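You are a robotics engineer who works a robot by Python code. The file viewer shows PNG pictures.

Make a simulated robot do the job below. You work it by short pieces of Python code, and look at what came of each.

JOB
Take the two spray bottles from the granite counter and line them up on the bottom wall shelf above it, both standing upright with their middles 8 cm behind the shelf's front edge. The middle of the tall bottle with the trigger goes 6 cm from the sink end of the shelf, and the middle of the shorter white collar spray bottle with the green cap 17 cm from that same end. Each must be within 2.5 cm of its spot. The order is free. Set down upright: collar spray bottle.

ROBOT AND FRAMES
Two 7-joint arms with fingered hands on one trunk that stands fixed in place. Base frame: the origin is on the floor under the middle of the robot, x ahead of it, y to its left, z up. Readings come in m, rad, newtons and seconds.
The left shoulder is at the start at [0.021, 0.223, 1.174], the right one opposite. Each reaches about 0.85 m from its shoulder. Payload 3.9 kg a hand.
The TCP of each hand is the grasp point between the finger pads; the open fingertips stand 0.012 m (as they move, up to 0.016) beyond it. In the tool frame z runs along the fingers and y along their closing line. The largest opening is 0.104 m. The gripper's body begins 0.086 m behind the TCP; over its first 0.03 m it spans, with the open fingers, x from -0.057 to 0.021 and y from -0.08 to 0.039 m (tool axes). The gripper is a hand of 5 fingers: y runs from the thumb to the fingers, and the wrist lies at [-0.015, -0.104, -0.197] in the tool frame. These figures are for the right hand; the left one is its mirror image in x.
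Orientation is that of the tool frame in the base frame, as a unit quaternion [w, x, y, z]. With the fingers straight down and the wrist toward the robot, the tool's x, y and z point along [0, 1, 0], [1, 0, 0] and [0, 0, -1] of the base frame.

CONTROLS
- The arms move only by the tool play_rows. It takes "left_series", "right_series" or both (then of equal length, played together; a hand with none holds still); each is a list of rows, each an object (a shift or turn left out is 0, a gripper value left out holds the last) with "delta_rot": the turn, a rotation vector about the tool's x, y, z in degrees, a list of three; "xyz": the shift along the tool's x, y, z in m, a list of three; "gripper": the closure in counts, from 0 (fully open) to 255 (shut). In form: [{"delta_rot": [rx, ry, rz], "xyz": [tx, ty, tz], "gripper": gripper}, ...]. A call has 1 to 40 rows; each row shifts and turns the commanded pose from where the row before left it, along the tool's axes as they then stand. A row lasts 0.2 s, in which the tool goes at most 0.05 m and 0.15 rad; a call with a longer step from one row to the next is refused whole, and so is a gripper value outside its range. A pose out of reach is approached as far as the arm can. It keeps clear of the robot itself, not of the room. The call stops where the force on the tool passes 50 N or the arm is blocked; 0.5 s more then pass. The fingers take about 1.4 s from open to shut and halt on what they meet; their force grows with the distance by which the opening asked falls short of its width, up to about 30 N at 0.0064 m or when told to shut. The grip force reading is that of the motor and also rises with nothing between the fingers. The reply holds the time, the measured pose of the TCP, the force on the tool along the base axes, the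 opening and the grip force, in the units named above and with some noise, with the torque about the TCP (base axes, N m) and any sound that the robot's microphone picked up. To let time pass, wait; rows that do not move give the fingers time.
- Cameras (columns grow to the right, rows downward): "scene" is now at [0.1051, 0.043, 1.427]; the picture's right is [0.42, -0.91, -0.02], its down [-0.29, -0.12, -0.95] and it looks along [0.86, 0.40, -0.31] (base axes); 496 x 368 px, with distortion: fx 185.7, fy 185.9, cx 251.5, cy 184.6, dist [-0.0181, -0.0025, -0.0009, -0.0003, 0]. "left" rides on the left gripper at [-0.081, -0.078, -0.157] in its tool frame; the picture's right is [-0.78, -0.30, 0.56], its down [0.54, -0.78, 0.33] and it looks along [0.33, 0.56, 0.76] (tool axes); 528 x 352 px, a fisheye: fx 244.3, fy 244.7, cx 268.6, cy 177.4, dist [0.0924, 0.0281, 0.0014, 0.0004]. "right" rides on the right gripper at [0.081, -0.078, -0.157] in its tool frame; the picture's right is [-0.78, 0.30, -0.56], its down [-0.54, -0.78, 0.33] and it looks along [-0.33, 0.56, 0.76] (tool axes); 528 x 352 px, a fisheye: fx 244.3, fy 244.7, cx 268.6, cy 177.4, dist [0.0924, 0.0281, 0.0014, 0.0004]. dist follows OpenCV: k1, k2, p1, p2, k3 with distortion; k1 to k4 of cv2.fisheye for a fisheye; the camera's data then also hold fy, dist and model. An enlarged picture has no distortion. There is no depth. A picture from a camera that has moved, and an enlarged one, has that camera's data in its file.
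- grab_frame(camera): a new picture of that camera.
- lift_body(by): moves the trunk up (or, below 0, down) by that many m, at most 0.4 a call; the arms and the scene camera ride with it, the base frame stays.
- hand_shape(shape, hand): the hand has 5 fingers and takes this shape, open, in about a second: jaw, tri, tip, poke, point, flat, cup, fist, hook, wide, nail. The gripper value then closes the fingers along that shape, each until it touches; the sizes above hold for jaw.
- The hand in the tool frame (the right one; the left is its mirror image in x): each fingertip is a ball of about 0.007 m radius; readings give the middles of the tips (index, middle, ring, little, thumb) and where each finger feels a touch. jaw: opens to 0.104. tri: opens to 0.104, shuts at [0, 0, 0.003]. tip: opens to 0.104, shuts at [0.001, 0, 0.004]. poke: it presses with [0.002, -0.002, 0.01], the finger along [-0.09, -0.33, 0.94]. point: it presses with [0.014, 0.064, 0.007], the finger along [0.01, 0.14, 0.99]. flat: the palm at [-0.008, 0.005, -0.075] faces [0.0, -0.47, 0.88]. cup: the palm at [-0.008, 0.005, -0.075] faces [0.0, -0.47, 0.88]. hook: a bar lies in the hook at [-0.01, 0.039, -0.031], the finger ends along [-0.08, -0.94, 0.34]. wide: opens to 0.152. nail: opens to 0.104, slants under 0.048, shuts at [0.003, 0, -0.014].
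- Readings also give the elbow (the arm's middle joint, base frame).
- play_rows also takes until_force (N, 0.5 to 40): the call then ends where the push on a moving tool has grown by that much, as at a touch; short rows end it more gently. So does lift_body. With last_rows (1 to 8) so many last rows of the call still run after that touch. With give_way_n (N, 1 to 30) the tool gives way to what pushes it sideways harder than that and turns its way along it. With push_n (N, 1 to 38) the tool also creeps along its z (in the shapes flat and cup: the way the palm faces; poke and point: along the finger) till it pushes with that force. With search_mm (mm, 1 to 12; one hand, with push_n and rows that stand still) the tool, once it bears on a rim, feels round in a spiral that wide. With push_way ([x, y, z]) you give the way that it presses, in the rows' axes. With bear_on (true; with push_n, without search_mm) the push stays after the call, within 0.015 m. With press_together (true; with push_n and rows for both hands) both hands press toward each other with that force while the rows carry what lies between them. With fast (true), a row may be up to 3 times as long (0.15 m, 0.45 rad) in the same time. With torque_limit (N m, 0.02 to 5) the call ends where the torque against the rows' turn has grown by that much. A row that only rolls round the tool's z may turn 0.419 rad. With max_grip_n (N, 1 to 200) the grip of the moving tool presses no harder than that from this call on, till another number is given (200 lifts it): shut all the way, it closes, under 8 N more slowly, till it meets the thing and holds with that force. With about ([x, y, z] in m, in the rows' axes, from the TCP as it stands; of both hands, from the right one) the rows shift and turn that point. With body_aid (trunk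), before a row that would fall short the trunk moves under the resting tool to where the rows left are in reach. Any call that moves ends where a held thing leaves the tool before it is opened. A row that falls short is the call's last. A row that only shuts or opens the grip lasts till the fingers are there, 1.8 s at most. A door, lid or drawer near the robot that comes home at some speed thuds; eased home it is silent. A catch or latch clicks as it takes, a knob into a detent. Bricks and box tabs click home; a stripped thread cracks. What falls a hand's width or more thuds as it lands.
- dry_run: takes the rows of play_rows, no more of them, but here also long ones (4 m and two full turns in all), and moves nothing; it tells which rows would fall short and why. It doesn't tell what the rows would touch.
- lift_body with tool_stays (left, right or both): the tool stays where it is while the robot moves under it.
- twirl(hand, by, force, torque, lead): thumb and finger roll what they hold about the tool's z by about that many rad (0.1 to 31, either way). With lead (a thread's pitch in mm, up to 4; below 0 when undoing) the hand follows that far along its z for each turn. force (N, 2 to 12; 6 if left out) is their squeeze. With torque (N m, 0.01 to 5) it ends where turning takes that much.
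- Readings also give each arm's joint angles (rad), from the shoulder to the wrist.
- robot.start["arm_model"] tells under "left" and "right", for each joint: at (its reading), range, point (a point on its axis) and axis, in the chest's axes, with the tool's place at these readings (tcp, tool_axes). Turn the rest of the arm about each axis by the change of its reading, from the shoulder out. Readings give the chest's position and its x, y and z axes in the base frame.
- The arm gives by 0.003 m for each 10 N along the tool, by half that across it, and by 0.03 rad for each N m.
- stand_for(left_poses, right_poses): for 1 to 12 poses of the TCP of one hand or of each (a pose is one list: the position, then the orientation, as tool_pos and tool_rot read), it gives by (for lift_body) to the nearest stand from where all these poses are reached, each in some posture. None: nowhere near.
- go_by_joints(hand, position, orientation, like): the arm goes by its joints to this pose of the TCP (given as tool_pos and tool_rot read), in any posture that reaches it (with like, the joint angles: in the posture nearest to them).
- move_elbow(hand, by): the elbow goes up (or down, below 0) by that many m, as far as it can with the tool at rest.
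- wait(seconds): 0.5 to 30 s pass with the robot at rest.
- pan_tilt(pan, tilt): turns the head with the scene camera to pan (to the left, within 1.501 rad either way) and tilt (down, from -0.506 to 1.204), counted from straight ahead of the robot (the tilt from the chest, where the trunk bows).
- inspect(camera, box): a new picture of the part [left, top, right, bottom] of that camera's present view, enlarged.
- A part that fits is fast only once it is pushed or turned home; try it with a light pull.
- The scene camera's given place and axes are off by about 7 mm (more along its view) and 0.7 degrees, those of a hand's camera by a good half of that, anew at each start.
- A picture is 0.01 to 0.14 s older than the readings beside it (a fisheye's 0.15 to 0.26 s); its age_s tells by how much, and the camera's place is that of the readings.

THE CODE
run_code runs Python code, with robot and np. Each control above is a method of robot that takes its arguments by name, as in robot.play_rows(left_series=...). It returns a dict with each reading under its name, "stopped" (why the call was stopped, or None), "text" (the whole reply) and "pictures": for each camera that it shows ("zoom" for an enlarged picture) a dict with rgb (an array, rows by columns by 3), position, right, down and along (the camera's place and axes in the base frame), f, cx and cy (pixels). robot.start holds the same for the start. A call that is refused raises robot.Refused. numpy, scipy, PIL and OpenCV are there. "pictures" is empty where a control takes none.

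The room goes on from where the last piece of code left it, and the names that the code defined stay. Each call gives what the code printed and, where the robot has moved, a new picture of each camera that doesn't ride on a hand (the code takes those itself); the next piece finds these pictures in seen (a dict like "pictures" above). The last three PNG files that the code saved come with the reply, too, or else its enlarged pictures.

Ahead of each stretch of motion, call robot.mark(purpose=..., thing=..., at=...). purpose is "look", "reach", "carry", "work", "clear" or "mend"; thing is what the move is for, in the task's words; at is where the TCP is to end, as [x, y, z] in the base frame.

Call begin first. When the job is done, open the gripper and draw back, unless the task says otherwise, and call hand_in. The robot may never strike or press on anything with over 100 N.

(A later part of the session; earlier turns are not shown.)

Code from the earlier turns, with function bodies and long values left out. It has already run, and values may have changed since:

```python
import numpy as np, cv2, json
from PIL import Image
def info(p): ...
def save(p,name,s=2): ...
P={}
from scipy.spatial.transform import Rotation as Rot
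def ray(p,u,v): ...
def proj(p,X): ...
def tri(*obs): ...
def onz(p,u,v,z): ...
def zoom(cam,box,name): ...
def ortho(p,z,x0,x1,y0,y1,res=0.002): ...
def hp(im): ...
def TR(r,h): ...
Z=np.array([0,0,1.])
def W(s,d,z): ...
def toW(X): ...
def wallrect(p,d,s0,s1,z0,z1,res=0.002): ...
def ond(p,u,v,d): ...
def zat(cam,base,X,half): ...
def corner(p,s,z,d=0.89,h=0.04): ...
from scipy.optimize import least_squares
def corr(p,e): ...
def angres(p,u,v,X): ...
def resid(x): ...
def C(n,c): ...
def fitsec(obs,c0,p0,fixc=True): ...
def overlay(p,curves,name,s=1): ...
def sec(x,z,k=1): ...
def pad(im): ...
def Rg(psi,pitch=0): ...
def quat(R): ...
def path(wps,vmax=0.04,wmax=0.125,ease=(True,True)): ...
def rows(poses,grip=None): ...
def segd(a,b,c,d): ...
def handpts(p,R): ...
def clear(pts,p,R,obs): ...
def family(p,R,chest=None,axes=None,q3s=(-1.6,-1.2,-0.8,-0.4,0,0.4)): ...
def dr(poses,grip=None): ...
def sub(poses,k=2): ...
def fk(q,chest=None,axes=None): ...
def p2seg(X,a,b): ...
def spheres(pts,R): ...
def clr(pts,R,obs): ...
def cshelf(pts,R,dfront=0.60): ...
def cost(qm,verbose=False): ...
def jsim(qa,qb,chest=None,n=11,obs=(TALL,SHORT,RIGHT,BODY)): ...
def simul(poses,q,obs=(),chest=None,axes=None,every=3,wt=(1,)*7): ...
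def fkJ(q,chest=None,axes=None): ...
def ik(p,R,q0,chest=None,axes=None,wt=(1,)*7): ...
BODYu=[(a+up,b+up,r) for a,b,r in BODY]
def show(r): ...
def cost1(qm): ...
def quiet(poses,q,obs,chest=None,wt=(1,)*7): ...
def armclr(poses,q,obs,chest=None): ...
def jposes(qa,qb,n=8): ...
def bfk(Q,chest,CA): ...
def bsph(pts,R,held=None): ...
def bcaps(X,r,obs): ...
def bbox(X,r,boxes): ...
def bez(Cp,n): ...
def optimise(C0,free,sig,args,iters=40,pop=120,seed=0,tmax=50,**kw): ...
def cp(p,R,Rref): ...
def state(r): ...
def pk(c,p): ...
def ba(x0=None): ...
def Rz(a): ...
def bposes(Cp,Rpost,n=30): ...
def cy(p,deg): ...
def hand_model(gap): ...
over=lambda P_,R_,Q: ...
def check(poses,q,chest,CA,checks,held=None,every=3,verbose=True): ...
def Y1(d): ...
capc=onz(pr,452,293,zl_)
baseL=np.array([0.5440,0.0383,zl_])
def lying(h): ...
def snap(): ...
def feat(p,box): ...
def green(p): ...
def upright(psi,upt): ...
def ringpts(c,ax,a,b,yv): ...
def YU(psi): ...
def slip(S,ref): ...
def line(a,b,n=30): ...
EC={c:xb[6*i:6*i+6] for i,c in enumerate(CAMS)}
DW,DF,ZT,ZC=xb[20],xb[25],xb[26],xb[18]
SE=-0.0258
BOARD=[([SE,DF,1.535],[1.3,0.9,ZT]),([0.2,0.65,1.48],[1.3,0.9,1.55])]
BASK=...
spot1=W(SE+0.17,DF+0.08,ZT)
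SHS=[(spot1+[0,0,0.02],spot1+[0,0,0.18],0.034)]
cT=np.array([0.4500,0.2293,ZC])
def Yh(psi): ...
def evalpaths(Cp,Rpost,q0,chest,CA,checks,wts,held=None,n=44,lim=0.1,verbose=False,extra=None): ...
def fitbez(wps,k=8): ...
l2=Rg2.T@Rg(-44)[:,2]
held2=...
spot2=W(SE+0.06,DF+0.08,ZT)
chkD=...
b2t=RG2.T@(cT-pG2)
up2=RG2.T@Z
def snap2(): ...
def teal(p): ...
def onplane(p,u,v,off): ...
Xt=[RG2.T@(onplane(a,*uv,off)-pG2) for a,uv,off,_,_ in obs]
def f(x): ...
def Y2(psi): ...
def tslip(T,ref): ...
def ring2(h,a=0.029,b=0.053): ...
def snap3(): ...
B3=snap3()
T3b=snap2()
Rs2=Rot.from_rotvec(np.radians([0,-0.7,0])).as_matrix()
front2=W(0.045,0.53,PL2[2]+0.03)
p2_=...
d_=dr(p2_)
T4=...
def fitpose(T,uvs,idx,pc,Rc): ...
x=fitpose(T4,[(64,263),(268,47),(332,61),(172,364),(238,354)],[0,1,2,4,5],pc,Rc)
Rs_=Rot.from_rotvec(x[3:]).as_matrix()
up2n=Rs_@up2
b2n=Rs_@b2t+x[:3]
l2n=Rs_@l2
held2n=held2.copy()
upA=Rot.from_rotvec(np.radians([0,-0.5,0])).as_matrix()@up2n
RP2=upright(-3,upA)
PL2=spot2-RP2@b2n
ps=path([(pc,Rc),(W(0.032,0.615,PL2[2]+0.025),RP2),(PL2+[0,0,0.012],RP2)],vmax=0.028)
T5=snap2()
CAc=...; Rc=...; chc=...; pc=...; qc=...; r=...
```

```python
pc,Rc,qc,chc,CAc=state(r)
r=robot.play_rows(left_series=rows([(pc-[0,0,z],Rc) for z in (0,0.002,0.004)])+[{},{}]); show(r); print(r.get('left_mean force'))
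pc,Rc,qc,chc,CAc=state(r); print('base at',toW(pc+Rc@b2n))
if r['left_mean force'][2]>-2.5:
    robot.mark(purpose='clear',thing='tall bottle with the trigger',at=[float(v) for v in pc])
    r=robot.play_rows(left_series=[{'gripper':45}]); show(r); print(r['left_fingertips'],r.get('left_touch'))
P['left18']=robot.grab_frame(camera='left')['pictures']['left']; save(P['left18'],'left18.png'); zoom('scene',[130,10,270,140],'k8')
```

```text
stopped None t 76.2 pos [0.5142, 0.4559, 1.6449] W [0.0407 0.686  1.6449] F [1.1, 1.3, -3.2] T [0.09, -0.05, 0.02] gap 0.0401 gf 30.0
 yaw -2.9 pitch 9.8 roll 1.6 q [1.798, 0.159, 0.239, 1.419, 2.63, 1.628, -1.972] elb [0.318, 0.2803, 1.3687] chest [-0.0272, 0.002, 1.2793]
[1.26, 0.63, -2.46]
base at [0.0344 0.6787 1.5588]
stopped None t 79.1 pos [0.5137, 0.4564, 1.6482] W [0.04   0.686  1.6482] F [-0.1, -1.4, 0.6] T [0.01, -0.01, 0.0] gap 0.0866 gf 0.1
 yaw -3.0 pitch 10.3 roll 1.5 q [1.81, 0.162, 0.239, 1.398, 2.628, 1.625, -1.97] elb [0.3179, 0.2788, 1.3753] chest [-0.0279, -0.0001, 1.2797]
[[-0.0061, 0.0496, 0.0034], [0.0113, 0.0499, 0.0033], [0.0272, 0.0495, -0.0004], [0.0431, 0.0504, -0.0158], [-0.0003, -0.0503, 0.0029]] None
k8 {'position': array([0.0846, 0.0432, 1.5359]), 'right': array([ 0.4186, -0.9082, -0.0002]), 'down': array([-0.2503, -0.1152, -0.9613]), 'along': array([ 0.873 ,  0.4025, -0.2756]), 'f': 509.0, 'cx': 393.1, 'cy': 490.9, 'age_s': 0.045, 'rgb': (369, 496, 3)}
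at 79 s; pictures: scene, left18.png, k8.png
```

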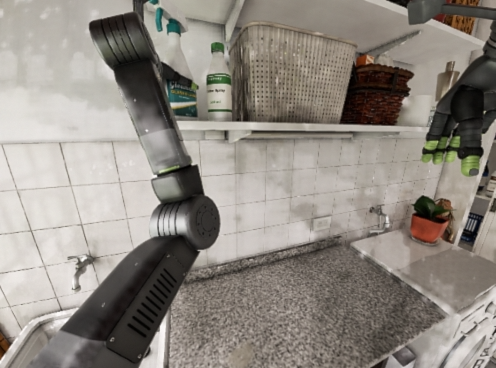

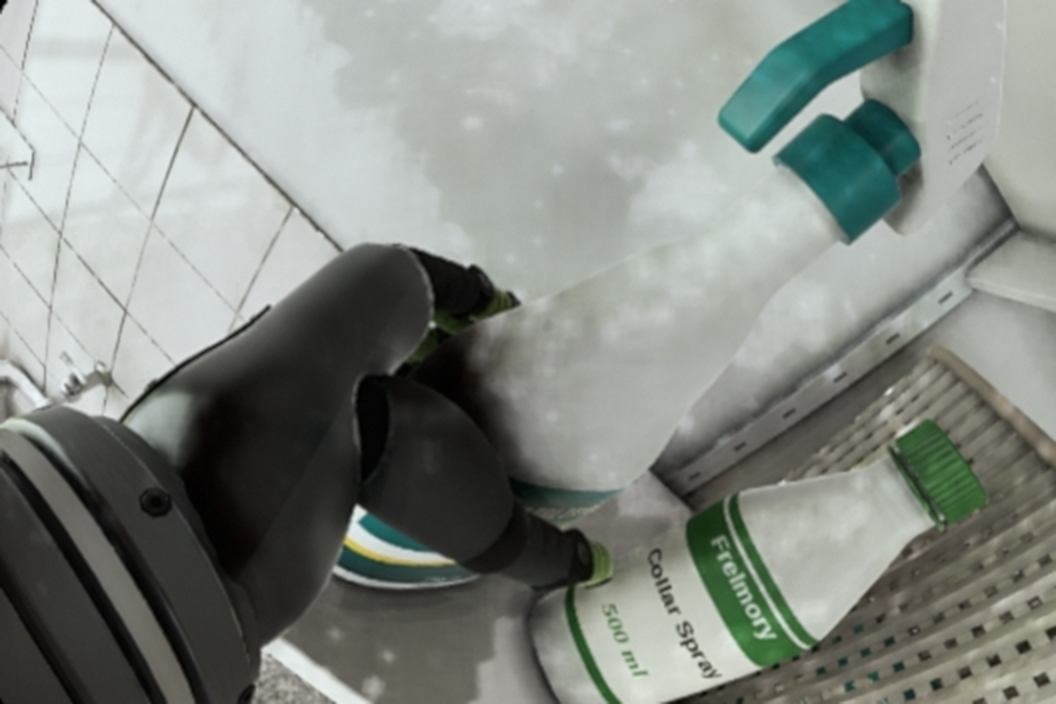

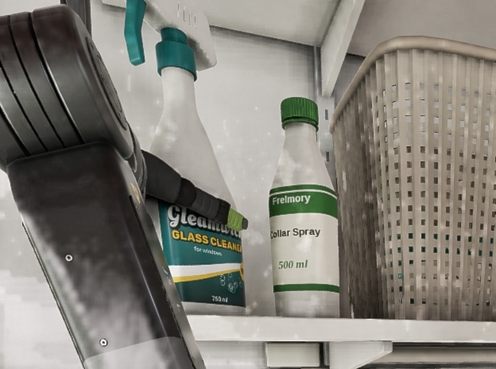

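```python
pc,Rc,qc,chc,CAc=state(r); HL=hand_model(0.087)
hz=Rg(-3)[:,2]; cT2=pc+Rc@b2n; cT2[2]=ZT
TS=[(cT2+hz*l+[0,0,0.03],cT2+hz*l+[0,0,0.13],0.029) for l in(-0.024,0.024)]+[(cT2-hz*0.05+[0,0,0.19],cT2-hz*0.05+[0,0,0.25],0.015)]
endp=pc-hz*0.15+[0,0,0.004]
ps=path([(pc,Rc),(pc-hz*0.075+[0,0,0.004],Rc),(endp,Rg(-3,2))],vmax=0.03)
check(ps,qc,chc,CAc,[('c',TS,0),('c',SHS,0),('b',BOARD,0),('b',BASK,0),('c',BODYu,0)],every=1); d_=dr(ps); print(d_)
if 'every row' in d_:
    robot.mark(purpose='clear',thing='tall bottle with the trigger',at=[float(v) for v in endp])
    r=robot.play_rows(left_series=rows(ps,np.interp(np.arange(len(ps)-1),[0,3,6],[45,45,0]))); show(r); print('heard' in r['text'])
P['left19']=robot.grab_frame(camera='left')['pictures']['left']; save(P['left19'],'left19.png'); zoom('scene',[130,0,270,140],'k9')
```

```text
0 W [0.04  0.686 1.648] [ 1.81  0.17  0.24  1.4   2.63  1.62 -1.97] elb [0.32 0.28 1.37] e 0.000 [-0.006  0.027  0.032  0.124  0.247]
1 W [0.032 0.679 1.649] [ 1.81  0.17  0.24  1.42  2.63  1.65 -1.99] elb [0.32 0.28 1.38] e 0.000 [0.003 0.037 0.033 0.131 0.247]
2 W [0.017 0.665 1.65 ] [ 1.82  0.18  0.24  1.48  2.63  1.7  -2.02] elb [0.32 0.28 1.38] e 0.000 [0.023 0.057 0.035 0.142 0.245]
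3 W [-0.005  0.646  1.652] [ 1.84  0.19  0.24  1.54  2.63  1.78 -2.07] elb [0.32 0.29 1.38] e 0.000 [0.033 0.086 0.043 0.15  0.239]
4 W [-0.027  0.626  1.652] [ 1.86  0.2   0.25  1.61  2.63  1.85 -2.12] elb [0.31 0.29 1.39] e 0.000 [0.045 0.116 0.058 0.163 0.232]
5 W [-0.048  0.606  1.652] [ 1.86  0.21  0.27  1.71  2.64  1.9  -2.14] elb [0.31 0.3  1.39] e 0.000 [0.065 0.145 0.073 0.188 0.225]
6 W [-0.064  0.592  1.652] [ 1.86  0.21  0.28  1.78  2.65  1.92 -2.15] elb [0.31 0.3  1.39] e 0.000 [0.082 0.167 0.084 0.211 0.22 ]
7 W [-0.071  0.586  1.652] [ 1.86  0.21  0.29  1.81  2.65  1.93 -2.15] elb [0.31 0.3  1.39] e 0.000 [0.091 0.177 0.09  0.223 0.216]
n 7 min [-0.006  0.027  0.032  0.124  0.216] err 0.000 dq 0.09 qend [ 1.86  0.21  0.29  1.81  2.65  1.93 -2.15]
every row is in reach
stopped None t 81.6 pos [0.3639, 0.4629, 1.6447] W [-0.0705  0.5846  1.6447] F [0.6, -0.4, -0.2] T [-0.01, -0.01, 0.02] gap 0.1017 gf 0.1
 yaw -2.7 pitch 1.3 roll 0.2 q [1.845, 0.195, 0.305, 1.847, 2.641, 1.925, -2.157] elb [0.3131, 0.2919, 1.3846] chest [-0.0288, 0.0009, 1.2786]
False
k9 {'position': array([0.0839, 0.0433, 1.536 ]), 'right': array([ 0.4186, -0.9082,  0.    ]), 'down': array([-0.2499, -0.1152, -0.9614]), 'along': array([ 0.8731,  0.4024, -0.2752]), 'f': 471.1, 'cx': 382.7, 'cy': 481.8, 'age_s': 0.048, 'rgb': (369, 496, 3)}
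at 82 s; pictures: scene, left19.png, k9.png
```

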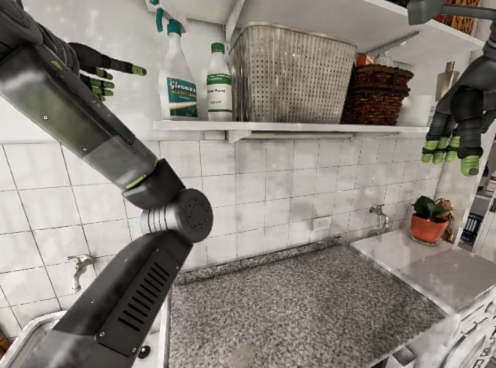

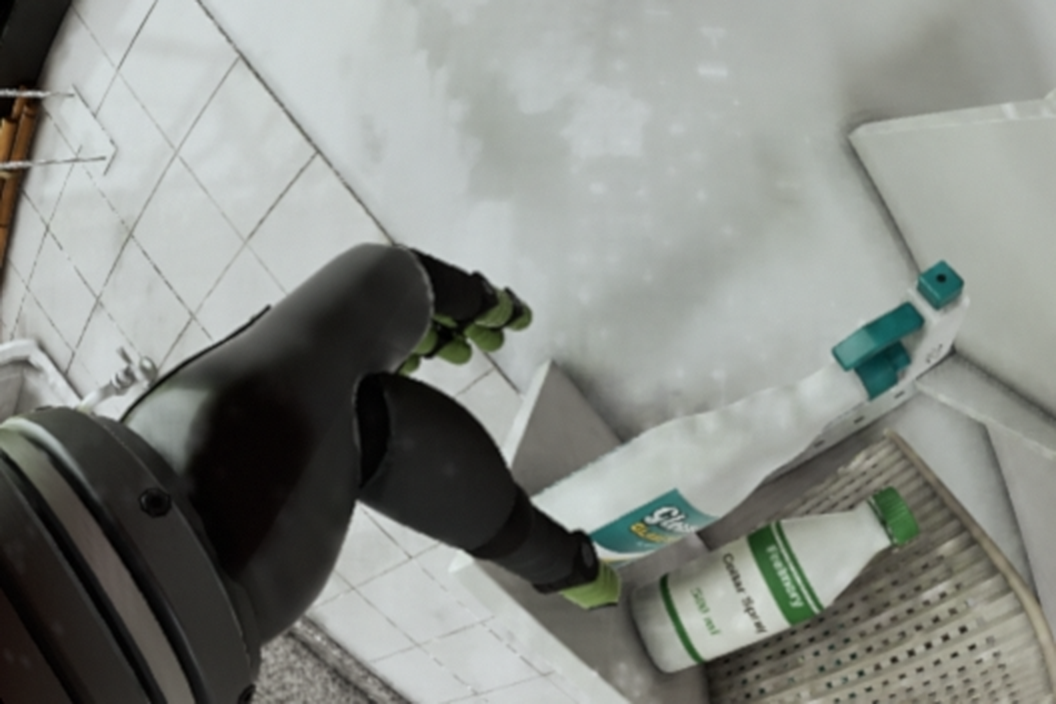

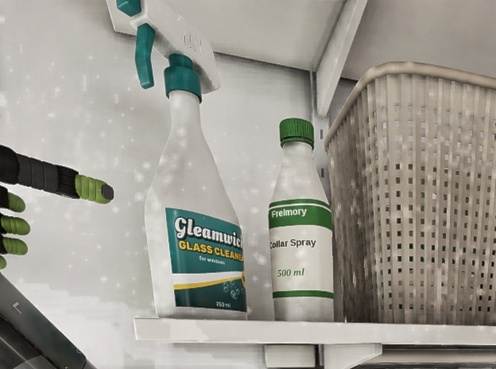

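```python
zoom('left',[255,120,500,345],'f1')
cur=[(sec([spot2[0],spot2[1],0.053,0.029,2.5,np.radians(-3),0],ZT+h),(255,0,0)) for h in (0.003,0.1)]+[(sec([spot1[0],spot1[1],0.0255,0.0335,2.6,0,0],ZT+h),(255,0,0)) for h in (0.003,0.099)]+[(line(spot2,spot2+[0,0,0.27]),(0,0,255)),(line(spot1,spot1+[0,0,0.2]),(0,0,255))]
a=overlay(C('f1','left'),cur,None,1); b=pad(overlay(C('k9','scene'),cur,None,1)); Image.fromarray(np.hstack([a,b])).resize((1584,792),Image.LANCZOS).save('final.png')
for nm,o in [('tall neck',[(C('k9','scene'),184,94),(C('left19','left'),428,189)]),('short cap',[(C('k9','scene'),297,123),(C('left19','left'),454,256)])]:
    X,e=tri(*o); w=toW(X); print(nm,'from end %.3f behind edge %.3f height %.3f'%(w[0]-SE,w[1]-DF,w[2]-ZT),e)
zoom('scene',[195,290,400,368],'c1'); zoom('right',[0,130,210,270],'c2')
```

```text
f1 {'position': array([0.2061, 0.3921, 1.7291]), 'right': array([ 0.5596, -0.3281,  0.761 ]), 'down': array([ 0.2805, -0.7891, -0.5466]), 'along': array([ 0.7798,  0.5193, -0.3496]), 'f': 372.3, 'cx': 23.1, 'cy': 136.9, 'age_s': 0.251, 'rgb': (528, 528, 3)}
tall neck from end 0.062 behind edge 0.071 height 0.208 [0.0002, 0.0002]
short cap from end 0.170 behind edge 0.069 height 0.200 [0.0004, 0.0004]
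c1 {'position': array([0.0839, 0.0433, 1.536 ]), 'right': array([ 0.4186, -0.9082,  0.    ]), 'down': array([-0.2499, -0.1152, -0.9614]), 'along': array([ 0.8731,  0.4024, -0.2752]), 'f': 432.3, 'cx': 134.7, 'cy': -111.0, 'age_s': 0.048, 'rgb': (369, 496, 3)}
c2 {'position': array([ 0.3876, -0.0273,  1.6521]), 'right': array([ 0.2969, -0.7761,  0.5564]), 'down': array([-0.7768, -0.5351, -0.3319]), 'along': array([ 0.5552, -0.3337, -0.7618]), 'f': 398.9, 'cx': 625.0, 'cy': 209.6, 'age_s': 0.2, 'rgb': (528, 528, 3)}
at 82 s; pictures: final.png, c1.png, c2.png
```

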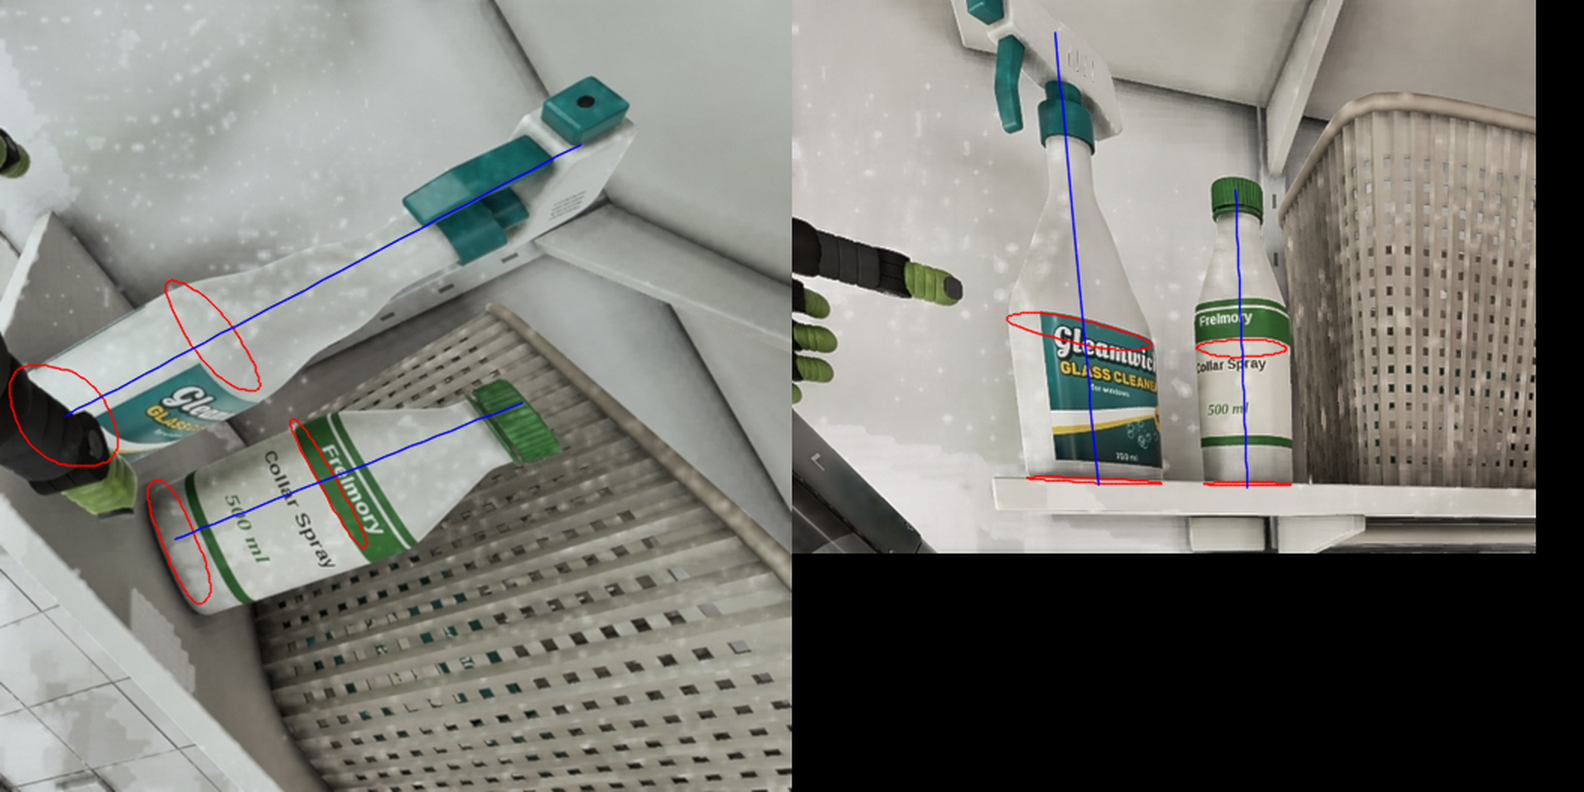

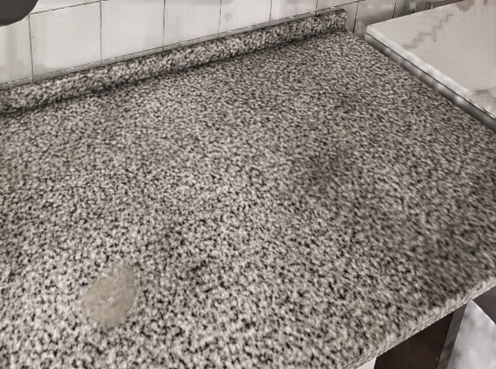

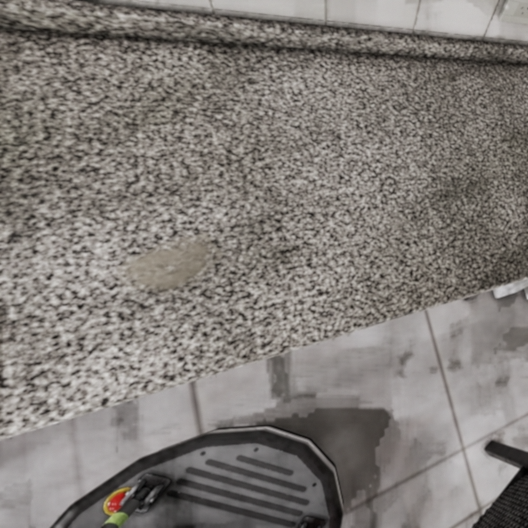

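```python
print(onz(C('c2','right'),168,264,ZC),onz(C('c1','scene'),110,295,ZC),'tall stood at',cT,'short lay at',baseL,capc)
print([onz(C('c2','right'),u,v,ZC) for u,v in [(127,272),(209,245),(165,291),(160,245)]])
```

```text
[0.4528 0.25   0.8388] [0.4531 0.2472 0.8388] tall stood at [0.45   0.2293 0.8388] short lay at [0.544  0.0383 0.8612] [ 0.6068 -0.1532  0.8612]
[array([0.4251, 0.2758, 0.8388]), array([0.4965, 0.2322, 0.8388]), array([0.4212, 0.228 , 0.8388]), array([0.4706, 0.2743, 0.8388])]
at 82 s; pictures: none, as the robot has not moved
```

```python
out=np.array([onz(C('c2','right'),u,v,ZC) for u,v in [(127,272),(138,255),(160,245),(190,237),(209,245),(205,268),(185,284),(165,291),(140,288),(127,272)]])
ims=[pad(overlay(C(n,c),[(out,(255,0,0))],None,1)) for n,c in [('ts','scene'),('tl','left'),('tr','right')]]
Image.fromarray(np.hstack(ims)).save('patch.png')
```

```text
at 82 s; pictures: patch.png
```

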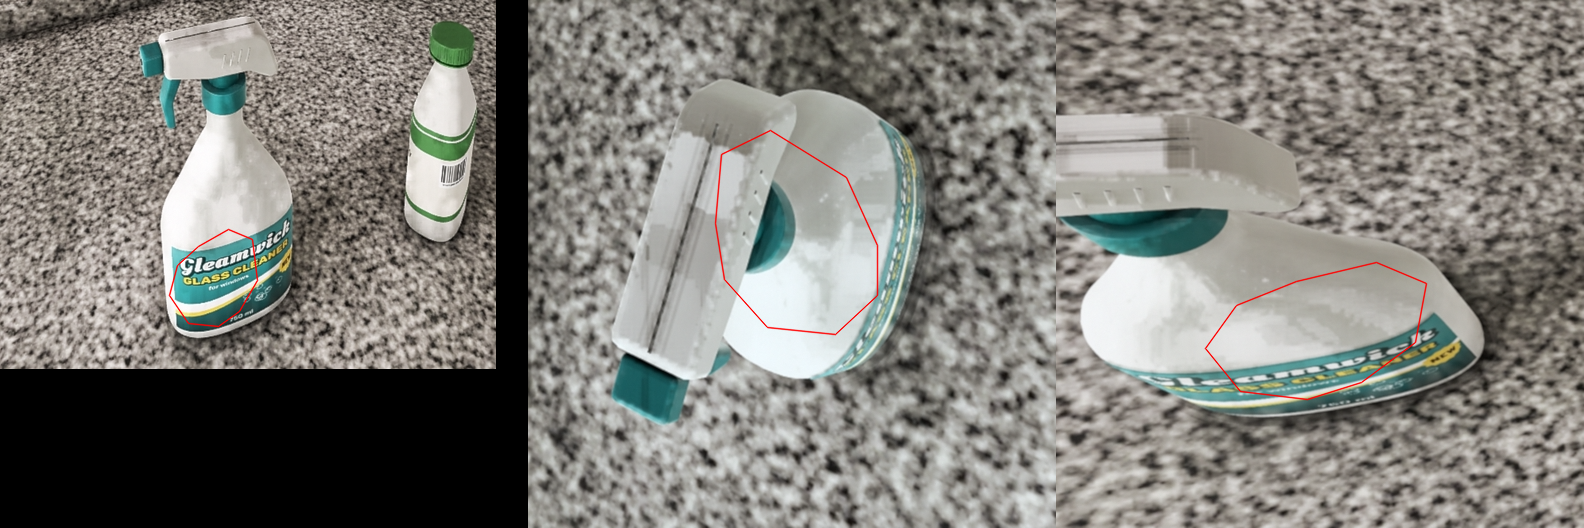

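Request:
hand_in()

```text
Handed in.
```

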